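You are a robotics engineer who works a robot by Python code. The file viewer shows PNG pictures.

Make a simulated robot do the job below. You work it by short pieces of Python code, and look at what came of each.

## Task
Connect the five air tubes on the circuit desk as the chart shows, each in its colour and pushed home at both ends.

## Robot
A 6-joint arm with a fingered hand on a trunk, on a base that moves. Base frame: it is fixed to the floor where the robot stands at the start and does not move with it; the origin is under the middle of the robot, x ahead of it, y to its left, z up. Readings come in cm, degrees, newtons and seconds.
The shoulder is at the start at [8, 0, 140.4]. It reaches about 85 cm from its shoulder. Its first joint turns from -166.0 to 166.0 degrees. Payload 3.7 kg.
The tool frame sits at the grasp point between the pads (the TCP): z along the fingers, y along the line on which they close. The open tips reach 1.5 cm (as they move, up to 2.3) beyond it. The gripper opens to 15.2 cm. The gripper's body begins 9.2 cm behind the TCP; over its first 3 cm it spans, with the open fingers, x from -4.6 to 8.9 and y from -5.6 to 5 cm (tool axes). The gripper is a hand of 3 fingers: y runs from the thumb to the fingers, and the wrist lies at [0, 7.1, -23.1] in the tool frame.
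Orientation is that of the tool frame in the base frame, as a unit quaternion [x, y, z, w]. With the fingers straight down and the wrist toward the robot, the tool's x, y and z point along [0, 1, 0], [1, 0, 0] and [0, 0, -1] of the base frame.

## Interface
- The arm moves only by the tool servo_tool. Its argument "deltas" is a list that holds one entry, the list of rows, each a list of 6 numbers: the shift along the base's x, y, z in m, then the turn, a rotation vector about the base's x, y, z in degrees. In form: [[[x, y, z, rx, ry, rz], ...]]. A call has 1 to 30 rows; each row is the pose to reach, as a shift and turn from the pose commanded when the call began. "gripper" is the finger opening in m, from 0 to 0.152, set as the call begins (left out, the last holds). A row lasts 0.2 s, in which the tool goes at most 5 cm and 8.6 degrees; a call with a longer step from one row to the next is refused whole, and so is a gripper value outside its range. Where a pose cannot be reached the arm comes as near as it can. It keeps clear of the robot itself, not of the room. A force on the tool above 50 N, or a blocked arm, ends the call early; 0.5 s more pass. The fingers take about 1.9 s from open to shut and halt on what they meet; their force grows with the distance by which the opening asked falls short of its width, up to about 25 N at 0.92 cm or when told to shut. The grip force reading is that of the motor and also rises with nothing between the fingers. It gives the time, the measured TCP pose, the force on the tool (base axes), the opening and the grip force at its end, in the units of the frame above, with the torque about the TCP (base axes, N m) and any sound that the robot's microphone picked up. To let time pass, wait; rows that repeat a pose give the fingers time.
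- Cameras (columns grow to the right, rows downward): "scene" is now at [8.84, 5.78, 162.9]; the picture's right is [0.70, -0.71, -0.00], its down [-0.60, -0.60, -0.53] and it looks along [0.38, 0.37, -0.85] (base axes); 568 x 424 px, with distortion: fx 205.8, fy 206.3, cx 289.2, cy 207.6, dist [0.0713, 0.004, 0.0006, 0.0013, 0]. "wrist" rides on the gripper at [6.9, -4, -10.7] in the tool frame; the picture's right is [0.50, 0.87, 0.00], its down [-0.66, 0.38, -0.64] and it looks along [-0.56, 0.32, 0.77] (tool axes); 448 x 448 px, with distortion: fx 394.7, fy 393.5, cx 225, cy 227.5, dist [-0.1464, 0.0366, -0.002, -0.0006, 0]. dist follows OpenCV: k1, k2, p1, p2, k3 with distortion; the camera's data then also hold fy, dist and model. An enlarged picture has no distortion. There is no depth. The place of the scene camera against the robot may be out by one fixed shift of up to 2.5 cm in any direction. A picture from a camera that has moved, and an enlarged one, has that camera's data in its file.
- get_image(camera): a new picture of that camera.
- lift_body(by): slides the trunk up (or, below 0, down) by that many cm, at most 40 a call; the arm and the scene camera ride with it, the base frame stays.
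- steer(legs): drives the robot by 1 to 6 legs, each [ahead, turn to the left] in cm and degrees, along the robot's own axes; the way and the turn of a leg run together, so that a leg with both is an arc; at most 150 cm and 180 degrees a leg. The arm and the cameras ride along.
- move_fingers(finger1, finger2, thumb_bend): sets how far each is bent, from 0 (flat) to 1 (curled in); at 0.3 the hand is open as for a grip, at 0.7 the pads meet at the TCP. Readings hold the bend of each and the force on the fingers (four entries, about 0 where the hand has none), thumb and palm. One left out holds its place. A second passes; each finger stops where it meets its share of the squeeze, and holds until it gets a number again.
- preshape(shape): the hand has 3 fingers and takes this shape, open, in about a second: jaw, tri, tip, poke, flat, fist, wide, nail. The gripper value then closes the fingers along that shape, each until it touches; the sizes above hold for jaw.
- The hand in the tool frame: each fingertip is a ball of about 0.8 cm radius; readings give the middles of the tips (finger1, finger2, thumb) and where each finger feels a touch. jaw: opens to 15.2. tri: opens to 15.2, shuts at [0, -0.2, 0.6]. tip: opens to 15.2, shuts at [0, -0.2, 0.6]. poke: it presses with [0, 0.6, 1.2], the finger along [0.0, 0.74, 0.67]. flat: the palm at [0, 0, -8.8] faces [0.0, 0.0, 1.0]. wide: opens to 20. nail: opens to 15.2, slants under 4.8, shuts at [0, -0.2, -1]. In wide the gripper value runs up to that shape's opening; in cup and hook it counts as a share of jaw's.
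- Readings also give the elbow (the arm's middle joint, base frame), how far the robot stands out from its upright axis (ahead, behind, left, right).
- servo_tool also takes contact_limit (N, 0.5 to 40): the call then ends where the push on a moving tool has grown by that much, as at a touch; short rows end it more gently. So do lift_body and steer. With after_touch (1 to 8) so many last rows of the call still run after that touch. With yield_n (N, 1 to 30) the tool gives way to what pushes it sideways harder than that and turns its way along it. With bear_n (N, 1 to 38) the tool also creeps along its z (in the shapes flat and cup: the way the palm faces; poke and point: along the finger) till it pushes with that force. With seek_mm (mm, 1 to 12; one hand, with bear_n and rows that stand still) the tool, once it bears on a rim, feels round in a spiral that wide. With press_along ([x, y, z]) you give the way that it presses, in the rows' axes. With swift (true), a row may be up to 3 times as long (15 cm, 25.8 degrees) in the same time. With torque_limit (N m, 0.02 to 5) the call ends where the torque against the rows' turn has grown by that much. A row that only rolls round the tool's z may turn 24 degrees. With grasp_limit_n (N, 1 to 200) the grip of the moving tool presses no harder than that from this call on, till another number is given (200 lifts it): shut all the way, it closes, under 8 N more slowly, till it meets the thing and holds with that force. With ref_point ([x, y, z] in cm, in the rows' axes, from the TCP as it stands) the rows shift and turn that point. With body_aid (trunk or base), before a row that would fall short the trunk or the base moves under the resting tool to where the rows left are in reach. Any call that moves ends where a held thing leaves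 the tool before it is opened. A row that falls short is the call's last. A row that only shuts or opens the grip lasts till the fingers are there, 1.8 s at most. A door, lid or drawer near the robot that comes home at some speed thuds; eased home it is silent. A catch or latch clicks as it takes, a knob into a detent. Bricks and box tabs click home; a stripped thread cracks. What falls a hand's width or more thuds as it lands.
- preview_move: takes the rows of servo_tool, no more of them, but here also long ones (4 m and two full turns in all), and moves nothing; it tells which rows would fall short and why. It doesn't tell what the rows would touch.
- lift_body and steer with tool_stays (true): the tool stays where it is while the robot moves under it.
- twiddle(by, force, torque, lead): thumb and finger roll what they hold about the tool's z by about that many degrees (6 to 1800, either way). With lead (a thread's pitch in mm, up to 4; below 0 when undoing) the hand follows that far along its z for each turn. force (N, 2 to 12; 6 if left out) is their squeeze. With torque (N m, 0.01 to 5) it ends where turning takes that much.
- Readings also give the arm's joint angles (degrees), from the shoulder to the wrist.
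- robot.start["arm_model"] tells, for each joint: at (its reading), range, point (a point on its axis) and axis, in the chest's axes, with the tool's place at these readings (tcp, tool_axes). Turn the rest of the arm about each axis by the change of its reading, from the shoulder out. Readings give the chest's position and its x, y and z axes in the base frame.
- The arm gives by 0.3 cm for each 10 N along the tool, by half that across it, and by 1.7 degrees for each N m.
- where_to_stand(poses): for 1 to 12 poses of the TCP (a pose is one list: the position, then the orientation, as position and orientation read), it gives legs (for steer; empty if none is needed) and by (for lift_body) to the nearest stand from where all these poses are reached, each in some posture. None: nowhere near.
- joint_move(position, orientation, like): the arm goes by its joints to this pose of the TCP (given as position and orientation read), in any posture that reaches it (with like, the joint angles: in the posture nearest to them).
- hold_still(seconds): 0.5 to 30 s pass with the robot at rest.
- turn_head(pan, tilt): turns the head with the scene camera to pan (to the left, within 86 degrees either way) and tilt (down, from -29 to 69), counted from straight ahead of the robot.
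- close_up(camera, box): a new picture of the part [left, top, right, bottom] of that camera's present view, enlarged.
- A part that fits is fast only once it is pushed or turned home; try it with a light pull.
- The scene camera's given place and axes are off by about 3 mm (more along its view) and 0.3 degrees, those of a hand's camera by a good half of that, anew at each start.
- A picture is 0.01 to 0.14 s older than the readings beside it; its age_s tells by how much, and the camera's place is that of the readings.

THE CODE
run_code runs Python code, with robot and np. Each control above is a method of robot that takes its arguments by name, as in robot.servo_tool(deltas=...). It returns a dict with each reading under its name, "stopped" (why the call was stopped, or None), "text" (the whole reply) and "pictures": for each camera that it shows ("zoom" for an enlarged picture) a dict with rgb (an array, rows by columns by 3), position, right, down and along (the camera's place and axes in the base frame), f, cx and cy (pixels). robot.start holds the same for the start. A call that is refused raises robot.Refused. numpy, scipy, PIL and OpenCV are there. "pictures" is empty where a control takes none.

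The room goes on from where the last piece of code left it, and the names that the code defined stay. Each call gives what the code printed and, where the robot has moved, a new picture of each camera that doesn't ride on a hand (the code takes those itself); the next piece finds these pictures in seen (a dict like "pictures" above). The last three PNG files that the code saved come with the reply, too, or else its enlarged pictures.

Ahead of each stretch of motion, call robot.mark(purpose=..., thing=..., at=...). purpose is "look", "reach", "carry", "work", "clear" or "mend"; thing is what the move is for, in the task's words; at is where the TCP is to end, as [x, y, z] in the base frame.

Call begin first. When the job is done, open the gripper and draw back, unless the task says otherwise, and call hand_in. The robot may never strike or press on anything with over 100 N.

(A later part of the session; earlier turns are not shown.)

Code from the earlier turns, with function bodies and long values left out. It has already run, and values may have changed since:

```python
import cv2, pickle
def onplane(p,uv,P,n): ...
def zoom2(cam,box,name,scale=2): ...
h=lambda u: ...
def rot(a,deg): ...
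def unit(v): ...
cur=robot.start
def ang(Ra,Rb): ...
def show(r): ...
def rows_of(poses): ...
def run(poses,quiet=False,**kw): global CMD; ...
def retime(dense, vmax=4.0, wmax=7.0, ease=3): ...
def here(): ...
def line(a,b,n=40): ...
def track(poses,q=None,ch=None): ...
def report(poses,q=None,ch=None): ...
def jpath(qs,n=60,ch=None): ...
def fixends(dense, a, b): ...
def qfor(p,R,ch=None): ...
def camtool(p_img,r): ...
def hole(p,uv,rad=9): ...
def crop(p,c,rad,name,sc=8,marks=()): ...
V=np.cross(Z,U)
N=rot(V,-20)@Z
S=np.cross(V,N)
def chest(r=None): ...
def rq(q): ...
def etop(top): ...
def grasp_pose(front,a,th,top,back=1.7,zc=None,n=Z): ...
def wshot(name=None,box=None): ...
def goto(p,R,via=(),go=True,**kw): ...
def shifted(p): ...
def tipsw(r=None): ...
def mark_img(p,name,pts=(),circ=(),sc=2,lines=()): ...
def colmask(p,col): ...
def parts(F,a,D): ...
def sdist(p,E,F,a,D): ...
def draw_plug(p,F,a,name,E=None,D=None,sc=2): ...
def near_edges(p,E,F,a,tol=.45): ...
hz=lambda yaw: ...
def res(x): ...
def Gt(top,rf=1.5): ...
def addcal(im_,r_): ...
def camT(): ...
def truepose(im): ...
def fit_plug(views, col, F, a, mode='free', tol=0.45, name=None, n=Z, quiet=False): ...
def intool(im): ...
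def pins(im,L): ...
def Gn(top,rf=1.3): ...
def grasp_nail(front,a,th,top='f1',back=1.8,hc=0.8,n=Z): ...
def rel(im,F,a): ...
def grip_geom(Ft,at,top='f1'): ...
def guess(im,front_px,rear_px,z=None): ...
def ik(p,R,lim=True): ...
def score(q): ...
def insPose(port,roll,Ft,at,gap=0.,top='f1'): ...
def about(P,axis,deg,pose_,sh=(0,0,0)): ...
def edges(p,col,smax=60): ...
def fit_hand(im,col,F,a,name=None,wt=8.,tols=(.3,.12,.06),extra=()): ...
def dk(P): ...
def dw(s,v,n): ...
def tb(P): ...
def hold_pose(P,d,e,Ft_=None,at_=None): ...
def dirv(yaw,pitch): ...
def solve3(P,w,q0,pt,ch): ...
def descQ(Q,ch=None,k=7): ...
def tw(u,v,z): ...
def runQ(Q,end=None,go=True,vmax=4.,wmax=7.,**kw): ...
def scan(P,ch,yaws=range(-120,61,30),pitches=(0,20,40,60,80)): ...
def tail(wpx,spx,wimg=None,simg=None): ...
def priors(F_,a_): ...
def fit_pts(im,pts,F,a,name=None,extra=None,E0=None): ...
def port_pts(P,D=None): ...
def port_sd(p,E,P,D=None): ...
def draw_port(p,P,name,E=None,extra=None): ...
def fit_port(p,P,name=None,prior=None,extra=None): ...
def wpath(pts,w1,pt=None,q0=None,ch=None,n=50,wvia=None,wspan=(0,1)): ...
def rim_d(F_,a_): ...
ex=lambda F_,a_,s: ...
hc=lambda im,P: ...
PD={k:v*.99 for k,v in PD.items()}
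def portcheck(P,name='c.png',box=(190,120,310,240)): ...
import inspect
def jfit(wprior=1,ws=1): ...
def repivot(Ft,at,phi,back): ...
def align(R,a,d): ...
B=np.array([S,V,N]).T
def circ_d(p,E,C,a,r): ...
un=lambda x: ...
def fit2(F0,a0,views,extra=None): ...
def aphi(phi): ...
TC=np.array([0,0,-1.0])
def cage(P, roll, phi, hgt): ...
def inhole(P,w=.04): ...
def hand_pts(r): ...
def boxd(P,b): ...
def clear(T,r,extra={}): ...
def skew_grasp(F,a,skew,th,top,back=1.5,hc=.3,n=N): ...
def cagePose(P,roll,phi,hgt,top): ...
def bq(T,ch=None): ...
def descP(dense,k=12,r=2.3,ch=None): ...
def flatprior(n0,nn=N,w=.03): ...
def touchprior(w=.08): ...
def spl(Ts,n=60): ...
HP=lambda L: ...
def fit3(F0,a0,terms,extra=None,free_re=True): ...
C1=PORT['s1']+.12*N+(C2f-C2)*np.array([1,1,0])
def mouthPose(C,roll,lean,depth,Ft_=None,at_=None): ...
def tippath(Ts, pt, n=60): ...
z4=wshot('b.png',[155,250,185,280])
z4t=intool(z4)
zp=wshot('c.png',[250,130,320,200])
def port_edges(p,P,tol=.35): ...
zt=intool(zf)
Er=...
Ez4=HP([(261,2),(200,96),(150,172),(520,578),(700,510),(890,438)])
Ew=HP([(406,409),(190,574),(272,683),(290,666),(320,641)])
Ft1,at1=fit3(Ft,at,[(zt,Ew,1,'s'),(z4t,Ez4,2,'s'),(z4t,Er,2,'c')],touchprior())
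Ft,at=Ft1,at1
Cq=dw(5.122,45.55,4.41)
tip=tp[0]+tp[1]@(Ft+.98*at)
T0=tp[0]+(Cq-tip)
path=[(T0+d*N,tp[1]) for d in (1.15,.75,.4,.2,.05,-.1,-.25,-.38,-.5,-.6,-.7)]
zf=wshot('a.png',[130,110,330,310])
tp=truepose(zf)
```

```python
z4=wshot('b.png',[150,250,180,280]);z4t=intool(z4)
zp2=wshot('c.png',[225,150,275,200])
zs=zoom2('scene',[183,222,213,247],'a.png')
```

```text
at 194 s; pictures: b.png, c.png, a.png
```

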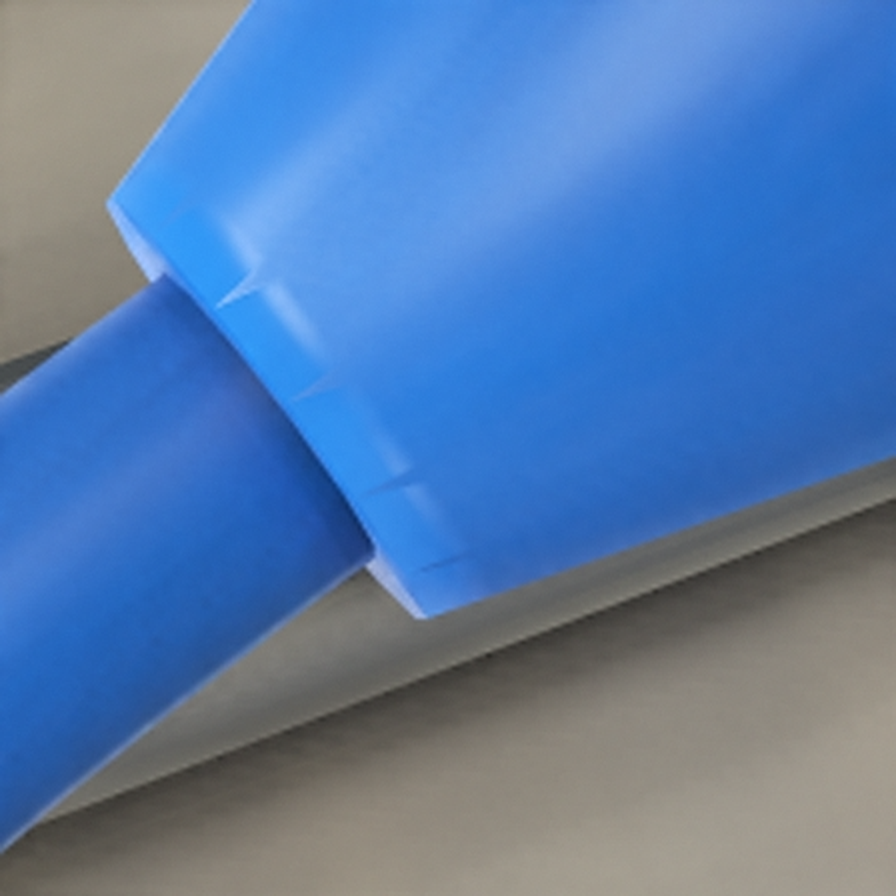

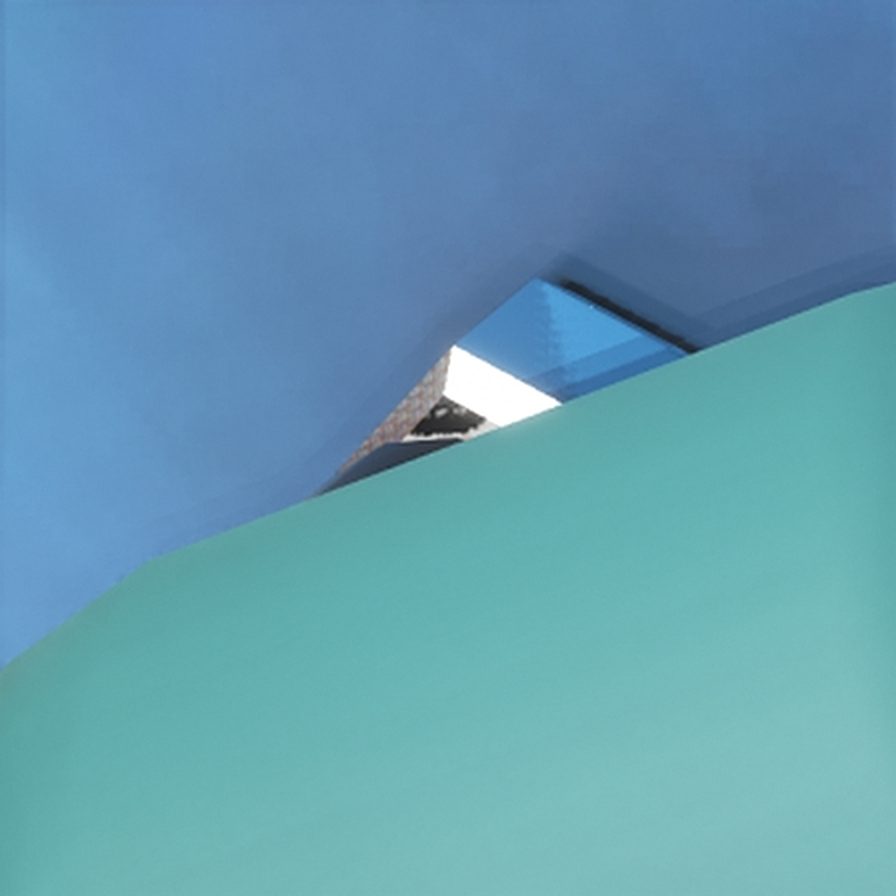

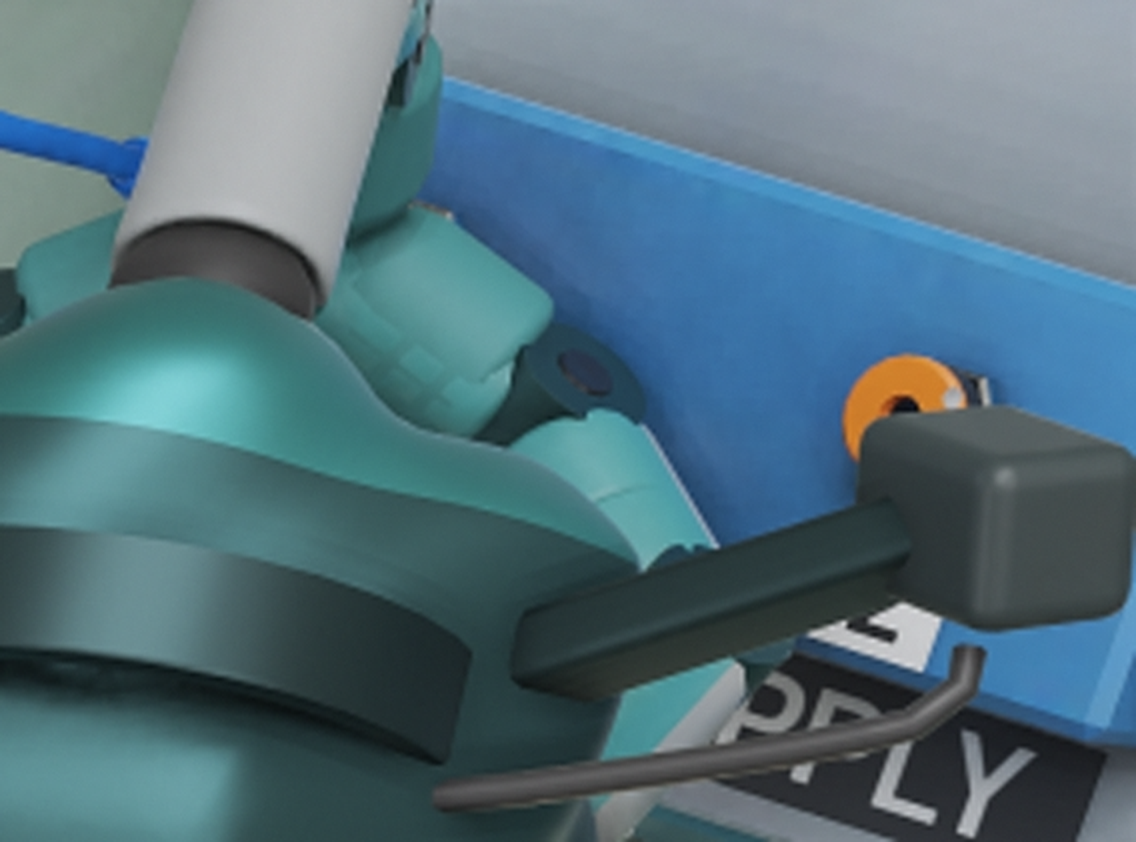

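```python
zt=intool(zf)
Er=HP([(108,204),(218,306),(296,399),(368,492),(416,572),(428,615),(128,243),(152,282),(366,566),(395,597),(418,618)])
Ez4=HP([(252,2),(185,95),(115,194),(470,602),(700,525),(890,458)])
Ew=HP([(178,569),(162,583),(246,688),(285,657),(320,629)])
Ft1,at1=fit3(Ft-.2*at,at,[(zt,Ew,1,'s'),(z4t,Ez4,2,'s'),(z4t,Er,2,'c')],touchprior())
grip_geom(Ft1,at1);draw_plug(zt,Ft1,at1,'a.png',Ew)
for nn in (3.35,3.5):
    A1=onplane(zp,h((415,166)),dw(0,0,nn),N);A2=onplane(zp2,h((454,345)),dw(0,0,nn),N);print(nn,dk(A1),dk(A2))
print('tip',dk(tp[0]+tp[1]@(Ft1+.98*at1)),'port',dk(Cq),'axis',(tp[1]@at1)@B,'ray',unit(A2-zp2['position'])@B)
print(clear(tp,1.0))
for px in ((336,285),(662,662)): print(dk(onplane(zf,h(px),dw(0,0,3.05),N)))
```

```text
[ 0.5 -0.4  0.4 -0.  -0.5 -0.6 -0.2 -0.1 -0.5  0.  -0.3  0.4 -0.8  0.1  1.1  0.6 -0.9 -0.3 -0.5  0.2  0.4  0.7 -1.5 -0.4  0.7 -0.9 -1.7] sd [0.012 0.081 0.008 0.033 0.006]
plug in tool [-0.224  0.137 -0.122] [0.611 0.528 0.59 ] phi 53.8 lat 0.23 yaw 8.7
   f1 (fwd,lat,up) [ 0.018 -0.006  1.484]
   f2 (fwd,lat,up) [-0.873  1.053  0.234]
   th (fwd,lat,up) [-1.118 -0.979  0.707]
   touch f1 [-0.051 -0.188  0.501]
   touch f2 [-0.731  0.403 -0.071]
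   touch th [-0.836 -0.343  0.013]
3.35 [ 5.804 45.378  3.35 ] [ 5.669 45.378  3.35 ]
3.5 [ 5.79  45.218  3.5  ] [ 5.652 45.18   3.5  ]
tip [ 5.002 45.653  4.047] port [ 5.122 45.55   4.41 ] axis [-0.075 -0.215 -0.974] ray [ 0.068  0.795 -0.603]
[(-0.06, 'f1t', 's1'), (0.12, 'f1k', 'sup'), (0.45, 'f1l', 'sup')]
[ 7.024 48.253  3.05 ]
[ 2.264 48.421  3.05 ]
at 194 s; pictures: a.png
```

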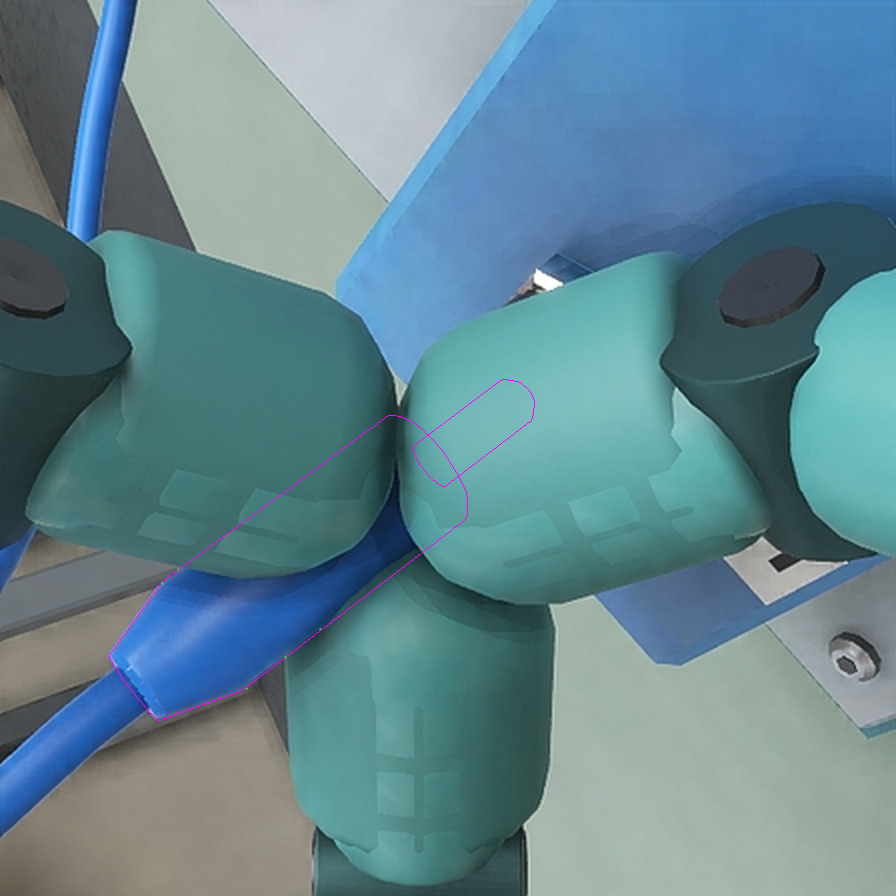

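```python
Ft,at=Ft1,at1;Cq=dw(4.99,45.55,4.41)
CMD=tp
PIN=Ft-.85*at
p0=tp[0]+tp[1]@PIN
R1=cagePose(Cq,-108,14,2,'f1')[1]
print('turn',ang(tp[1],R1),'pinch rel',(p0-Cq)@B)
# at the end the tips' middle is to be on the port's axis
hgt=(p0-Cq)@N-.12
pe=Cq+hgt*N-R1@PIN;off=(pe+R1@np.array([0,0,-1.1])-Cq)@B;print('tips middle rel',off)
T1=(pe-off[0]*S-off[1]*V,R1);print('pinch end',(T1[0]+R1@PIN-Cq)@B)
dense=tippath([tp,T1],PIN);path=retime(dense,.3,4,2);report(path)
for T in path[::2]: print(clear(T,1.05)[:2])
```

```text
turn 30.957766413077888 pinch rel [0.15  0.497 1.418]
tips middle rel [-0.179 -0.879  1.567]
pinch end [0.179 0.879 1.298]
10 rows; qmin [ -82.   16.   64.  -98.  -69. -104.] qmax [-76.  21.  77. -60. -64. -56.] end [ -76.   21.   77.  -60.  -66. -104.] maxstep 6.8
[(-0.06, 'f1t', 's1'), (0.16, 'f1k', 'sup')]
[(0.07, 'f1t', 's1'), (0.57, 'f1k', 'sup')]
[(0.23, 'f1t', 's1'), (0.81, 'f1d', 's1')]
[(0.39, 'f1t', 's1'), (0.87, 'f2t', 's1')]
[(0.52, 'f1t', 's1'), (0.92, 'f2t', 's1')]
at 194 s; pictures: none, as the robot has not moved
```

```python
R12=line(tp,(tp[0],R1),100)[int(12/31*99)][1]
e_=rot(N,-110)@S
T1=(Cq+1.30*N-.08*e_-R12@PIN,R12)
path=tippath([tp,T1],PIN,7)[1:]+[(T1[0]-d*N,R12) for d in (.1,.2,.3,.4)]
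robot.mark(purpose='work',thing='blue tube plug into supply 1',at=[float(x) for x in path[-1][0]])
r=run(path,contact_limit=7)
print('F',np.array(cur['wrist_force'])@B)
zf=wshot('a.png',[130,110,330,310]);tp=truepose(zf)
print('pinch rel',(tp[0]+tp[1]@PIN-Cq)@B)
draw_port(zf,Cq,'b.png',None,(Cq+.5*N,-N))
```

```text
t 196.1 stop None p [29.08, 97.91, 87.08] F [-2.2, 5.6, 6.5] M [0.05, 0.04, 0.04] gap 0.68 grip 15.8 q [-80.1, 15.4, 0.0, 72.5, -84.6, -63.7, -74.4]
   tips [[0.49, 0.29, -1.22], [-1.12, 0.59, -1.08], [0.03, -1.17, -1.16]] ff [5.6, 17.3, 0.0, 0.0, 13.9, 0.0] bend [0.76, 0.73, 0.94] chest [7.13, 44.64, 134.76]
   >> touch: [[0.12, -0.04, -0.53], [-0.88, 0.0, -0.63], [-0.51, -0.69, -0.59]]
   >> joints allow a turn about the tool's z of: [280.0, -50.0]
F [1.258 5.928 6.459]
pinch rel [-0.044  0.284  1.073]
at 196 s; pictures: scene, a.png, b.png
```

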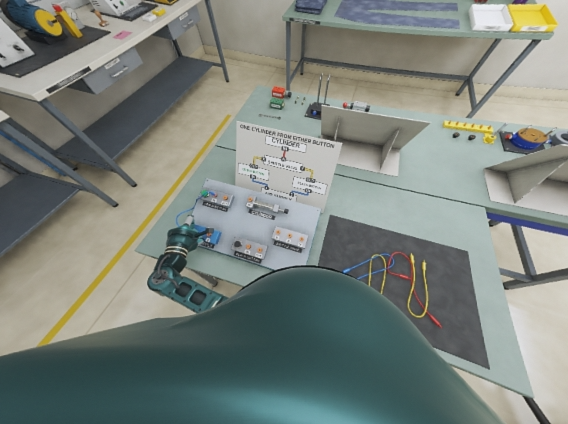

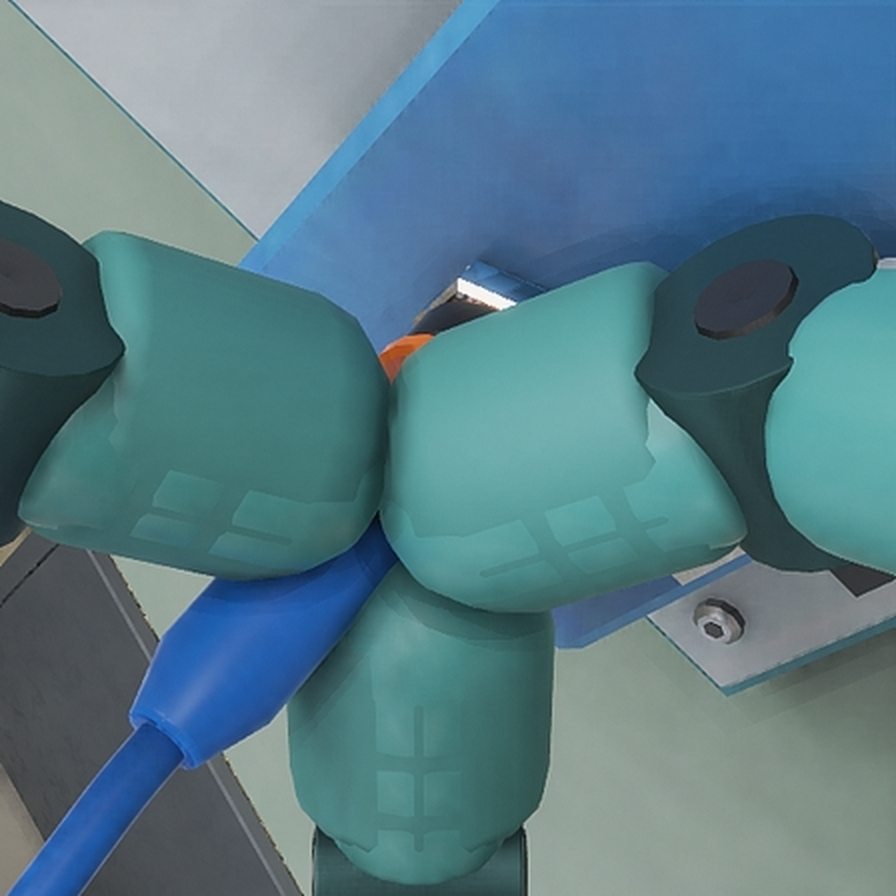

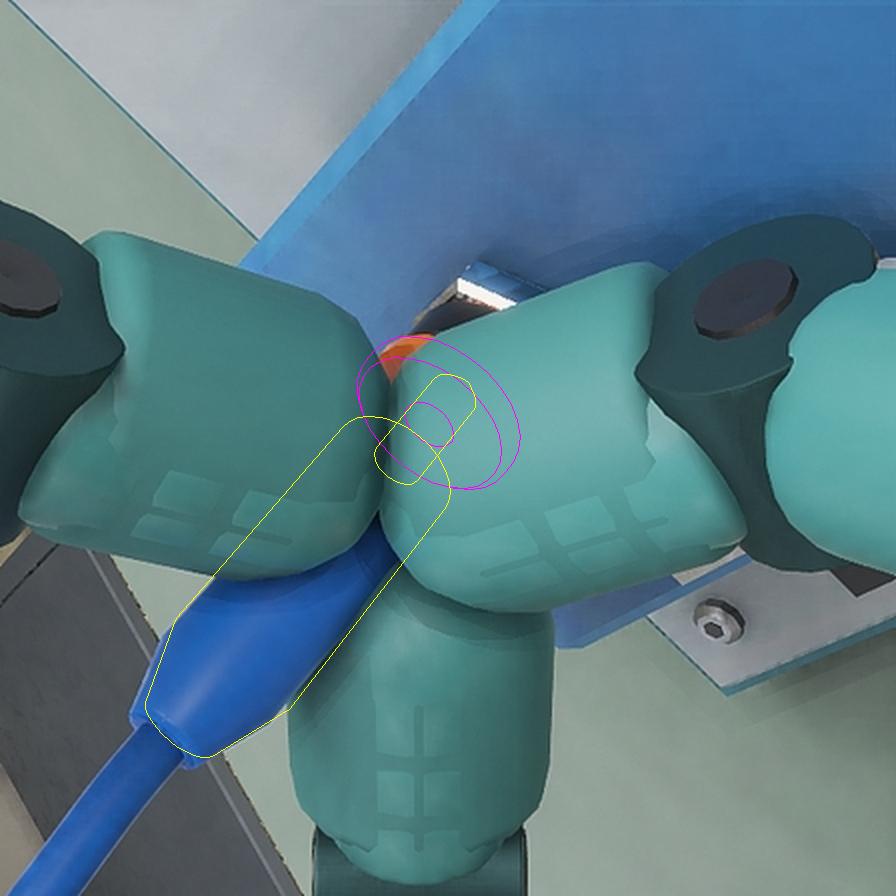

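```python
z4=wshot('b.png',[152,260,187,295])
zp2=wshot('c.png',[205,160,255,210])
```

```text
at 196 s; pictures: b.png, c.png
```

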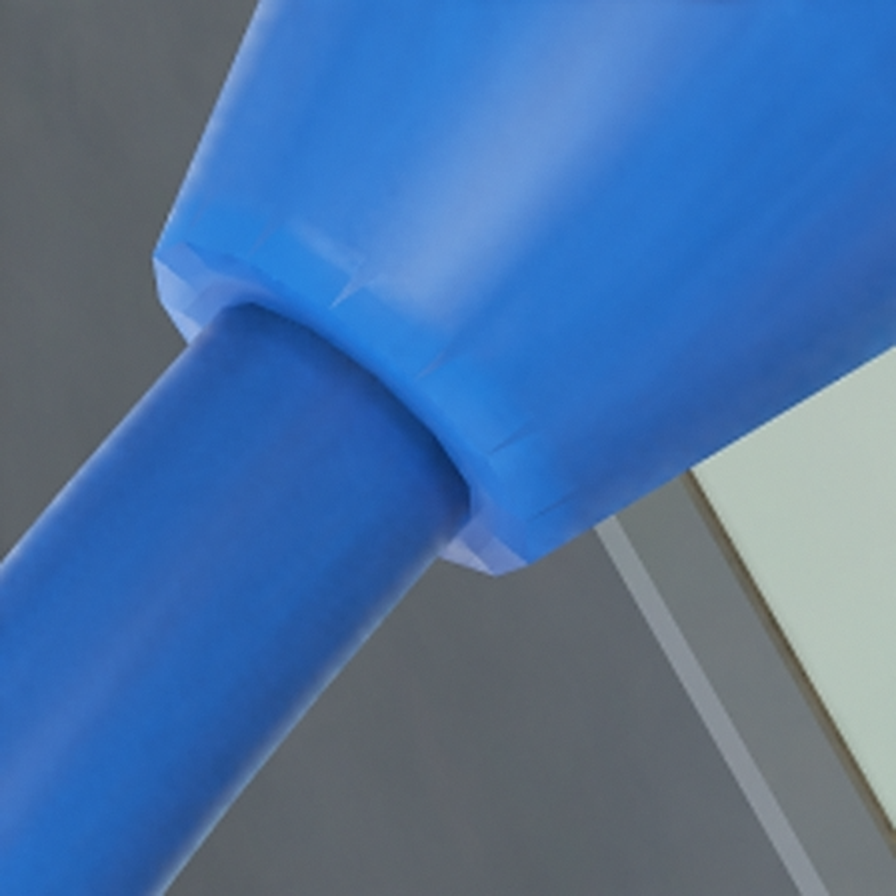

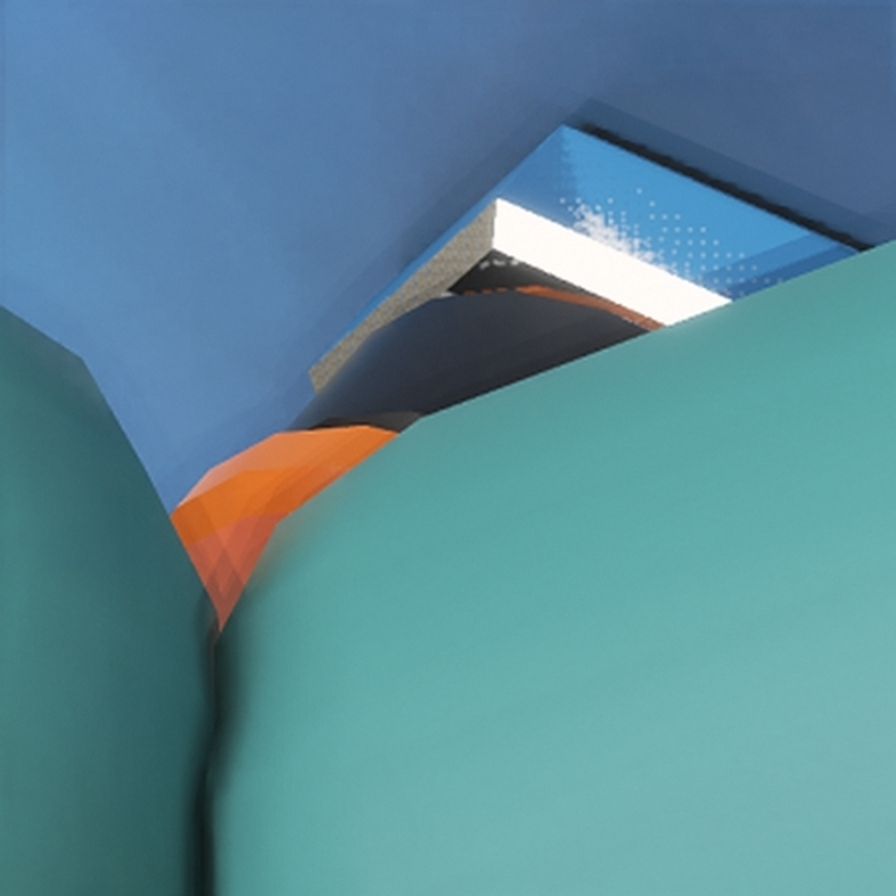

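```python
Cq2=fit_port(zp2,Cq,None,prior=.03);print(dk(Cq2),dk(onplane(zp2,h((497,199)),dw(0,0,3.35),N)))
Er=HP([(154,260),(185,241),(252,255),(334,306),(420,378),(490,452),(530,519),(528,566),(497,576),(442,557),(160,300),(189,345)])
Ez4=HP([(259,2),(210,120),(165,228),(600,523),(750,435),(890,350)])
Ew=HP([(214,578),(168,630),(272,720),(290,698),(330,648)])
Fw,aw=fit3(Cq2+.5*N,-N,[(zf,Ew,1,'s'),(z4,Ez4,2,'s'),(z4,Er,2,'c')],inhole(Cq2,.08))
print('tip',(Fw+.98*aw-Cq2)@B,'axis',aw@B);grip_geom(tp[1].T@(Fw-tp[0]),tp[1].T@aw);draw_plug(zf,Fw,aw,'a.png',Ew)
```

```text
port [29.039 97.296 86.904] moved [ 0.093 -0.705  0.007] n 199 rms 4.42 sd 0.046
[ 4.945 44.841  4.434] [ 5.583 45.271  3.35 ]
[-0.6 -0.8 -0.4 -0.5 -1.1  0.1  0.  -0.1 -0.4  0.1  0.1 -0.5 -0.8  0.7  0.2 -0.1  0.1 -0.1 -0.5  0.5  0.1  0.2 -0.2 -1.1 -0.9  0.1  7.6] sd [0.076 0.018 0.006 0.171 0.01 ]
tip [ 0.007  0.573 -0.469] axis [-0.006 -0.136 -0.991]
plug in tool [-0.283 -0.109 -0.264] [0.476 0.38  0.793] phi 37.5 lat 0.05 yaw 5.2
   f1 (fwd,lat,up) [-0.238  0.069  1.269]
   f2 (fwd,lat,up) [-0.78   1.11   0.119]
   th (fwd,lat,up) [-0.965 -0.966  0.404]
   touch f1 [ 0.007 -0.111  0.475]
   touch f2 [-0.533  0.432 -0.177]
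   touch th [-0.587 -0.35  -0.166]
at 196 s; pictures: a.png
```

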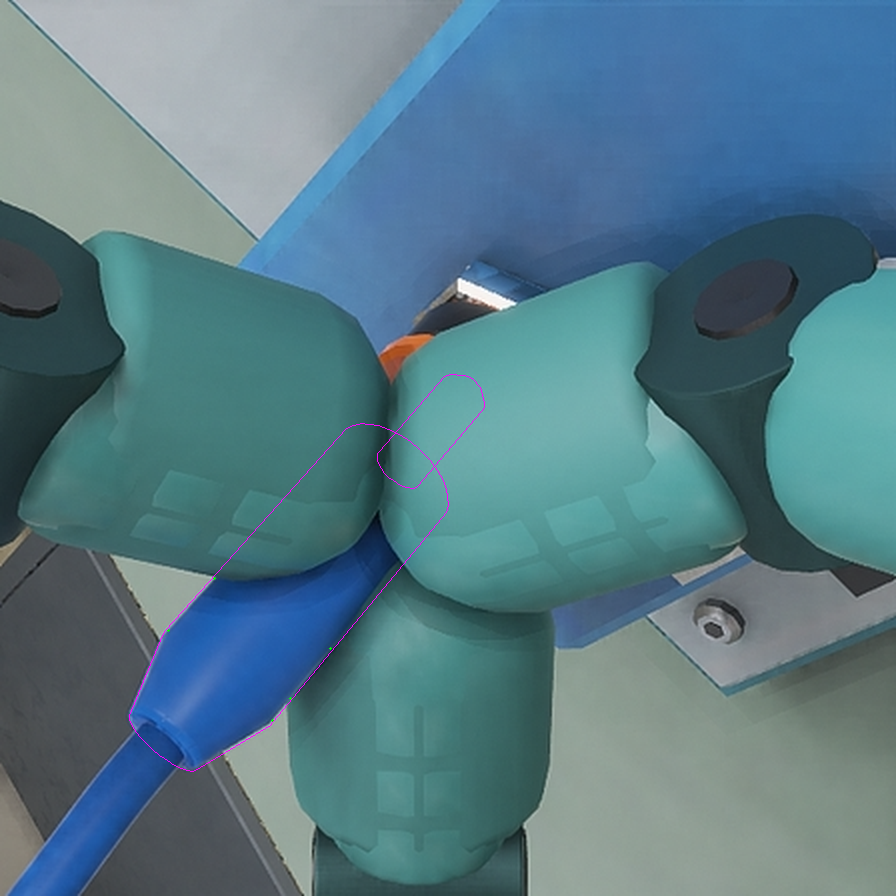

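```python
Cq=dw(4.92,45.44,4.41)
c0=here()
off=c0[0]-tp[0];print('cmd-true',off@B)
T1=cagePose(Cq-.15*e_,-108,8,2.1,'f1')
T0=(tp[0]+.15*N,tp[1])
dense=tippath([T0,T1],TC,30)
path=line(c0,T0,4)[1:]+retime(dense,.8,5,2)
report(path)
tips0=np.array([2.05*etop(k)+TC for k in ('f1','f2','th')])
for p,R in path[2::2]:
    T=p+tips0@R.T;print(np.round([np.linalg.norm(np.cross(t-Fw,aw))-1.3 for t in T],2),np.round((T-Cq)@N,2),clear((p,R),2.05)[:1])
robot.mark(purpose='reach',thing='blue tube plug at supply 1: grip for the push',at=[float(x) for x in T1[0]])
r=run(path,gripper=.025,contact_limit=10)
zr=wshot('a.png',[130,130,320,320]);tp=truepose(zr)
Cq=fit_port(zr,Cq,'b.png',prior=.05);print('cage rel',(tp[0]+tp[1]@TC-Cq)@B)
```

```text
cmd-true [ 0.066 -0.21  -0.172]
10 rows; qmin [ -80.   15.   73.  -85.  -71. -109.] qmax [-76.  25.  76. -58. -64. -75.] end [ -76.   25.   74.  -58.  -71. -109.] maxstep 7.9
[1.04 0.51 0.43] [0.15 1.41 1.93] [(0.3, 'f1k', 'sup')]
[1.02 0.52 0.46] [0.45 1.56 2.  ] [(0.76, 'f1k', 'sup')]
[0.95 0.55 0.57] [1.15 1.91 2.14] [(1.04, 'f1t', 's1')]
[0.86 0.58 0.7 ] [1.72 2.2  2.23] [(1.38, 'f1t', 's1')]
t 198.4 stop None p [28.78, 97.85, 87.76] F [0.4, -0.6, -0.9] M [0.04, -0.01, -0.04] gap 2.41 grip 0.1 q [-75.9, 25.2, 0.0, 74.1, -57.6, -71.1, -109.0]
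   tips [[1.78, 1.07, -1.03], [-1.78, 0.95, -1.05], [-0.04, -1.98, -0.95]] ff [0.1, 0.0, 0.0, 0.0, 0.1, 0.0] bend [0.7, 0.69, 0.55] chest [7.2, 44.59, 134.69]
   >> joints allow a turn about the tool's z of: [300.0, -50.0]
port [28.966 98.014 86.774] moved [ 0.063  0.135 -0.099] n 180 rms 0.57 sd 0.046
cage rel [-0.015 -0.082  1.913]
at 198 s; pictures: scene, a.png, b.png
```

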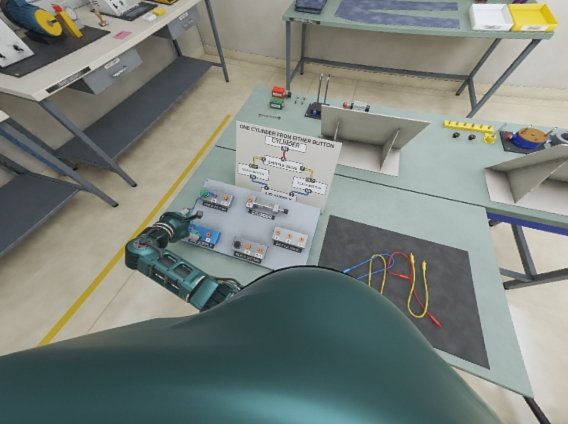

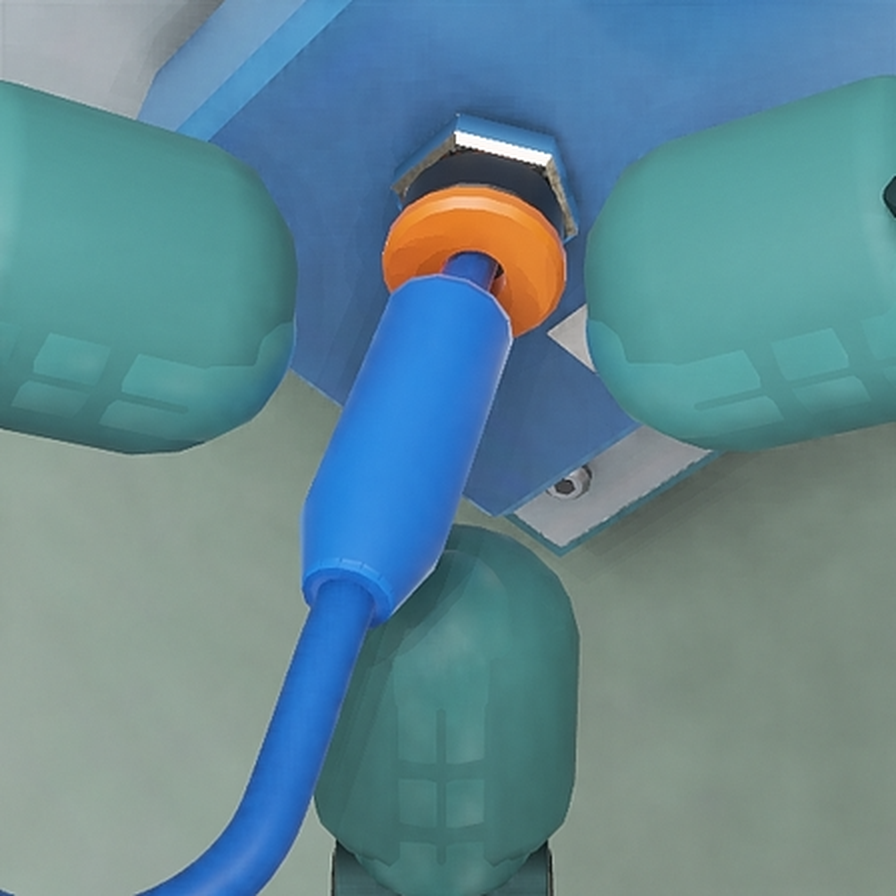

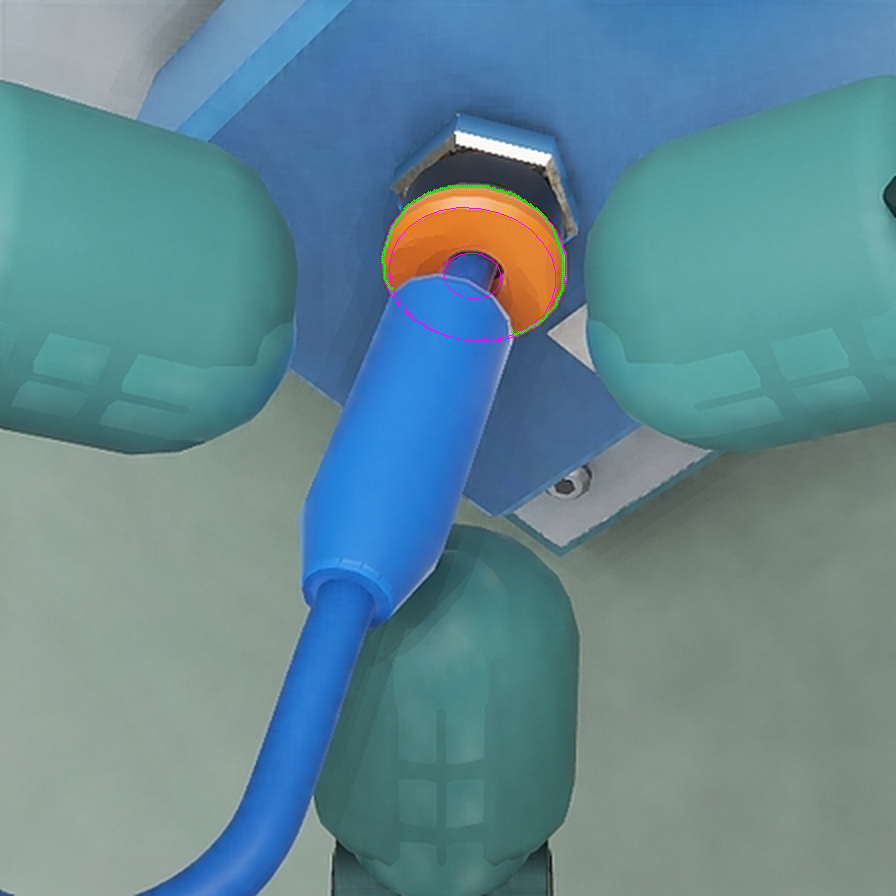

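```python
CMD=tp
T2=(tp[0]+.06*V+.12*N,tp[1])
r=run(line(tp,T2,3)[1:]+[T2]*3,gripper=0.0,grasp_limit_n=25)
print('F',np.array(cur['wrist_force'])@B)
robot.mark(purpose='work',thing='push blue tube plug home in supply 1',at=[float(x) for x in T2[0]-.55*N])
r=run([T2]*7,bear_n=24,press_along=[float(x) for x in -N])
print('F',np.array(cur['wrist_force'])@B)
zr=wshot('a.png',[180,150,280,280]);tp2=truepose(zr);print('cage rel',(tp2[0]+tp2[1]@TC-Cq)@B)
```

```text
t 200.3 stop None p [28.77, 97.83, 87.67] F [-1.5, -2.2, 0.2] M [-0.04, 0.01, 0.0] gap 0.46 grip 25.3 q [-76.0, 25.1, 0.0, 74.4, -57.5, -71.3, -109.2]
   tips [[0.69, 0.4, -1.04], [-1.22, 0.58, -0.94], [-0.05, -1.08, -0.94]] ff [17.3, 23.3, 0.0, 0.0, 21.7, 0.0] bend [0.75, 0.73, 0.61] chest [7.16, 44.56, 134.69]
   >> mean force: [-1.81, -2.4, -0.18]
   >> touch: [[0.23, 0.21, -0.33], [-0.72, 0.19, -0.63], [-0.21, -0.58, -0.81]]
   >> joints allow a turn about the tool's z of: [300.0, -50.0]
F [-1.729 -1.853  0.842]
t 201.9 stop None p [28.88, 98.07, 87.54] F [-8.4, -6.7, 20.6] M [0.02, 0.01, 0.02] gap 0.71 grip 25.4 q [-75.6, 25.4, 0.0, 72.3, -58.2, -69.5, -107.3]
   tips [[0.62, 0.39, -1.19], [-1.14, 0.64, -1.01], [0.04, -1.13, -1.12]] ff [29.2, 27.2, 0.0, 0.0, 27.0, 0.0] bend [0.76, 0.74, 0.92] chest [6.77, 44.05, 134.75]
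   >> mean force: [-6.74, -5.67, 14.48]
   >> touch: [[0.19, 0.19, -0.56], [-0.69, 0.18, -0.74], [-0.22, -0.55, -0.78]]
   >> joints allow a turn about the tool's z of: [300.0, -50.0]
F [-1.954 -4.871 22.633]
cage rel [ 0.089 -0.2    1.746]
at 202 s; pictures: scene, a.png
```

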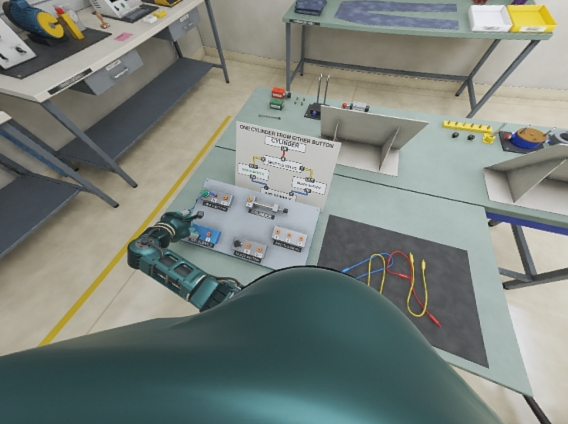

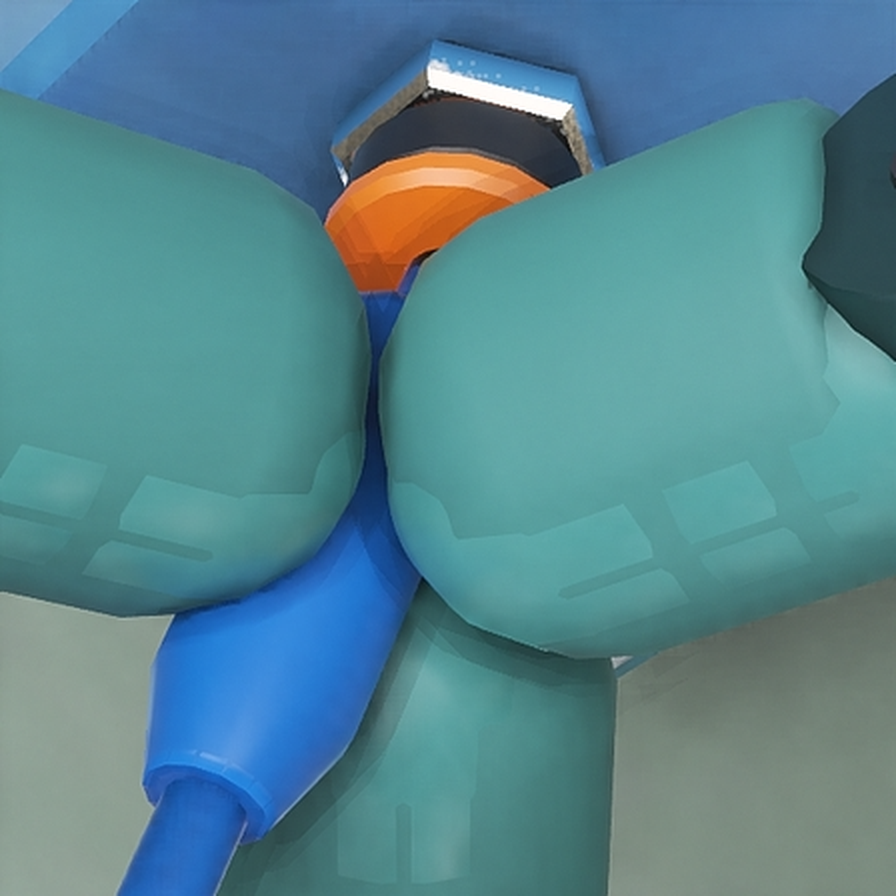

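```python
tp=tp2
Cq=fit_port(zr,Cq,'b.png',prior=.03)
Ew=HP([(174,615),(156,657),(150,715),(143,780),(146,795),(246,842),(263,838),(272,828),(310,788),(349,748),(385,665),(419,582),(360,292),(380,291),(398,292)])
Fw,aw=fit2(Cq+.5*N,-N,[(zr,Ew,1,0)],inhole(Cq))
print('tip',(Fw+.98*aw-Cq)@B,'axis',aw@B);grip_geom(tp[1].T@(Fw-tp[0]),tp[1].T@aw);draw_plug(zr,Fw,aw,'a.png',Ew)
```

```text
port [29.063 97.968 86.737] moved [ 0.096 -0.046 -0.037] n 115 rms 0.43 sd 0.060
[ 0.1 -0.5 -0.4  0.3  0.2 -0.8  0.5  0.2 -0.   0.2 -0.5 -1.1 -0.1 -0.3 -0.3  0.   0.   0.  -0.1  0.6] sd [0.051 0.03  0.023 0.022 0.01 ]
tip [-0.022 -0.05  -0.505] axis [-0.054 -0.239 -0.97 ]
plug in tool [-0.132  0.033  0.394] [0.344 0.179 0.922] phi 22.8 lat 0.09 yaw -1.0
   f1 (fwd,lat,up) [-1.137 -0.097  1.378]
   f2 (fwd,lat,up) [-1.533  1.003  0.026]
   th (fwd,lat,up) [-1.545 -1.121  0.18 ]
   touch f1 [-0.741 -0.043  0.699]
   touch f2 [-1.211  0.385  0.064]
   touch th [-1.217 -0.483  0.112]
at 202 s; pictures: b.png, a.png
```

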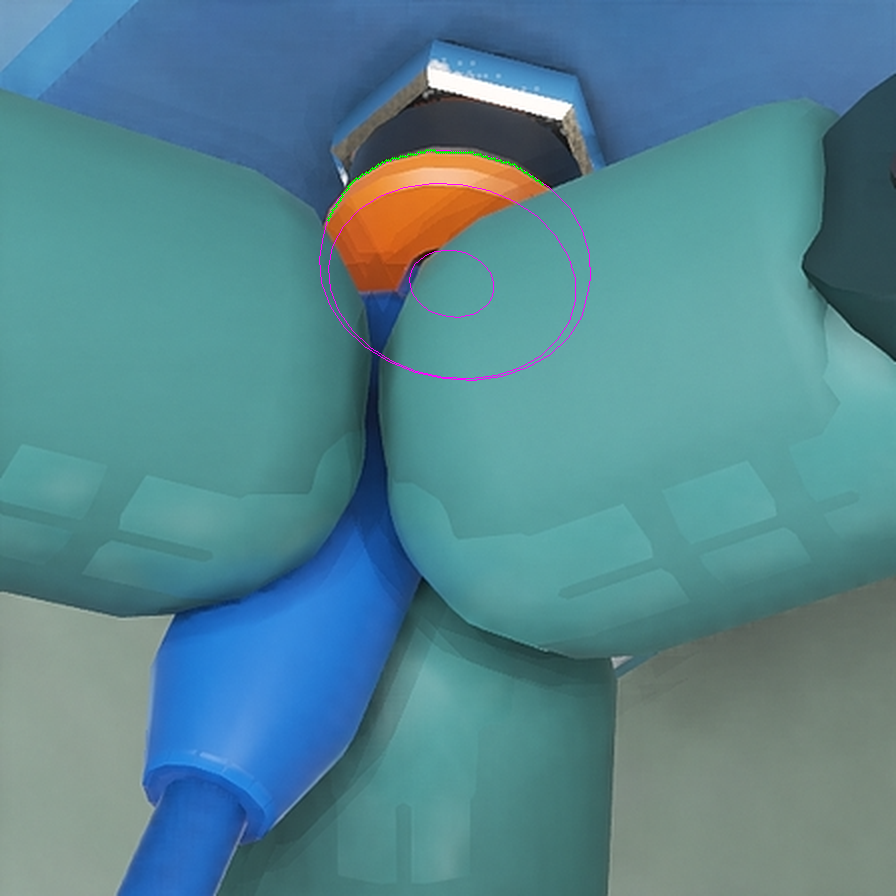

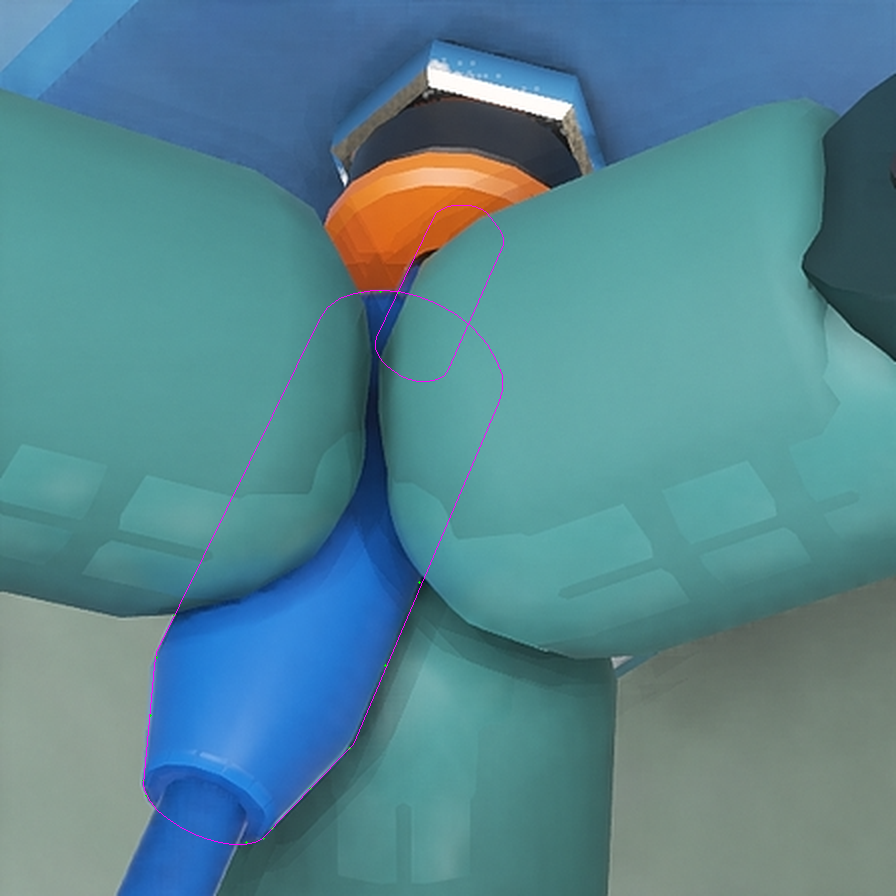

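```python
CMD=tp
tip=Fw+.7*aw
Qr=align(np.eye(3),aw,-N)
T1=(tip+Qr@(tp[0]-tip)-.25*V-.1*S,Qr@tp[1]);print((T1[0]-tp[0])@B,bq(T1))
path=line(tp,T1,6)[1:]+[T1]*3
r=run(path,bear_n=22,press_along=[float(x) for x in -N])
print('F',np.array(cur['wrist_force'])@B)
zr=wshot('a.png',[180,150,280,280]);tp2=truepose(zr);print('cage rel',(tp2[0]+tp2[1]@TC-Cq)@B)
```

```text
[-0.157 -0.502 -0.03 ] (48, (-74, 15, 83, -62, -58, -98))
t 203.9 stop None p [28.88, 97.78, 86.93] F [-7.9, -2.9, 20.5] M [-0.02, -0.02, -0.01] gap 0.71 grip 25.0 q [-74.3, 15.1, 0.0, 82.0, -62.4, -57.1, -96.6]
   tips [[0.62, 0.39, -1.19], [-1.14, 0.64, -1.01], [0.04, -1.13, -1.12]] ff [25.9, 26.8, 0.0, 0.0, 26.6, 0.0] bend [0.76, 0.73, 0.92] chest [7.01, 44.28, 134.75]
   >> mean force: [-6.28, -0.99, 18.22]
   >> touch: [[0.14, 0.21, -0.51], [-0.75, 0.06, -0.57], [-0.29, -0.56, -0.72]]
   >> joints allow a turn about the tool's z of: [300.0, -50.0]
   >> heard: snap
F [-0.809 -1.249 22.11 ]
cage rel [-0.151 -0.457  1.149]
at 204 s; pictures: scene, a.png
```

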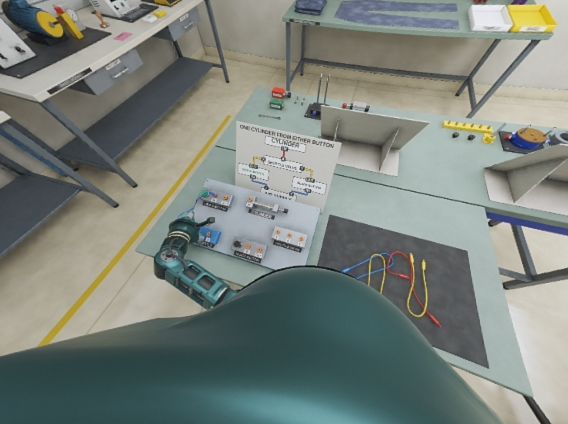

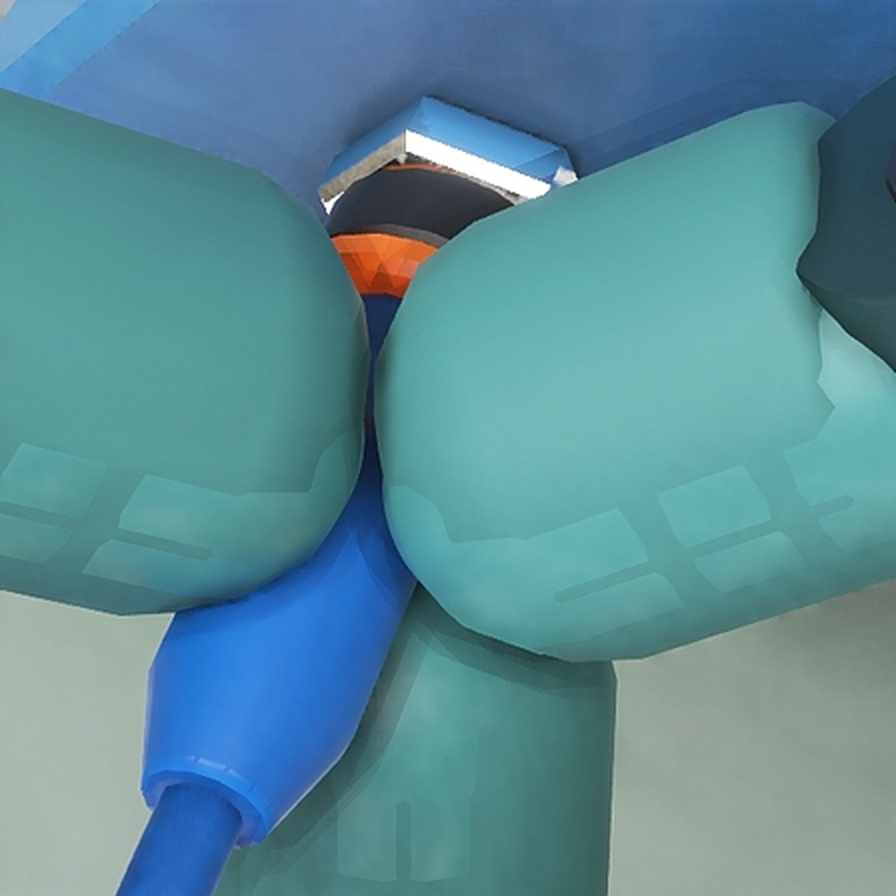

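```python
tp=tp2;CMD=tp
T=(tp[0]+2.3*N+.25*V,tp[1])
robot.mark(purpose='work',thing='light pull on blue tube plug in supply 1',at=[float(x) for x in tp[0]])
r=run(line(tp,T,7)[1:]+[T]*2,grasp_limit_n=14)
print('F',np.array(cur['wrist_force'])@B)
zr=wshot('a.png',[180,150,280,280]);tp2=truepose(zr);print('cage rel',(tp2[0]+tp2[1]@TC-Cq)@B)
zs=zoom2('scene',[320,215,480,345],'b.png')
```

```text
t 205.8 stop None p [28.93, 97.66, 87.35] F [2.6, -2.0, -5.2] M [-0.07, -0.02, 0.01] gap 0.39 grip 14.0 q [-74.9, 15.2, 0.0, 84.0, -61.0, -59.5, -99.5]
   tips [[0.69, 0.45, -1.06], [-1.05, 0.56, -0.74], [-0.05, -1.25, -0.86]] ff [9.0, 12.3, 0.0, 0.0, 10.0, 0.0] bend [0.75, 0.73, 0.61] chest [7.35, 44.62, 134.76]
   >> mean force: [1.22, -1.63, -3.28]
   >> touch: [[0.23, 0.29, -0.36], [-0.73, 0.22, -0.79], [-0.15, -0.76, -1.02]]
   >> joints allow a turn about the tool's z of: [300.0, -50.0]
F [ 0.236 -2.483 -5.62 ]
cage rel [-0.026 -0.508  1.666]
at 206 s; pictures: scene, a.png, b.png
```

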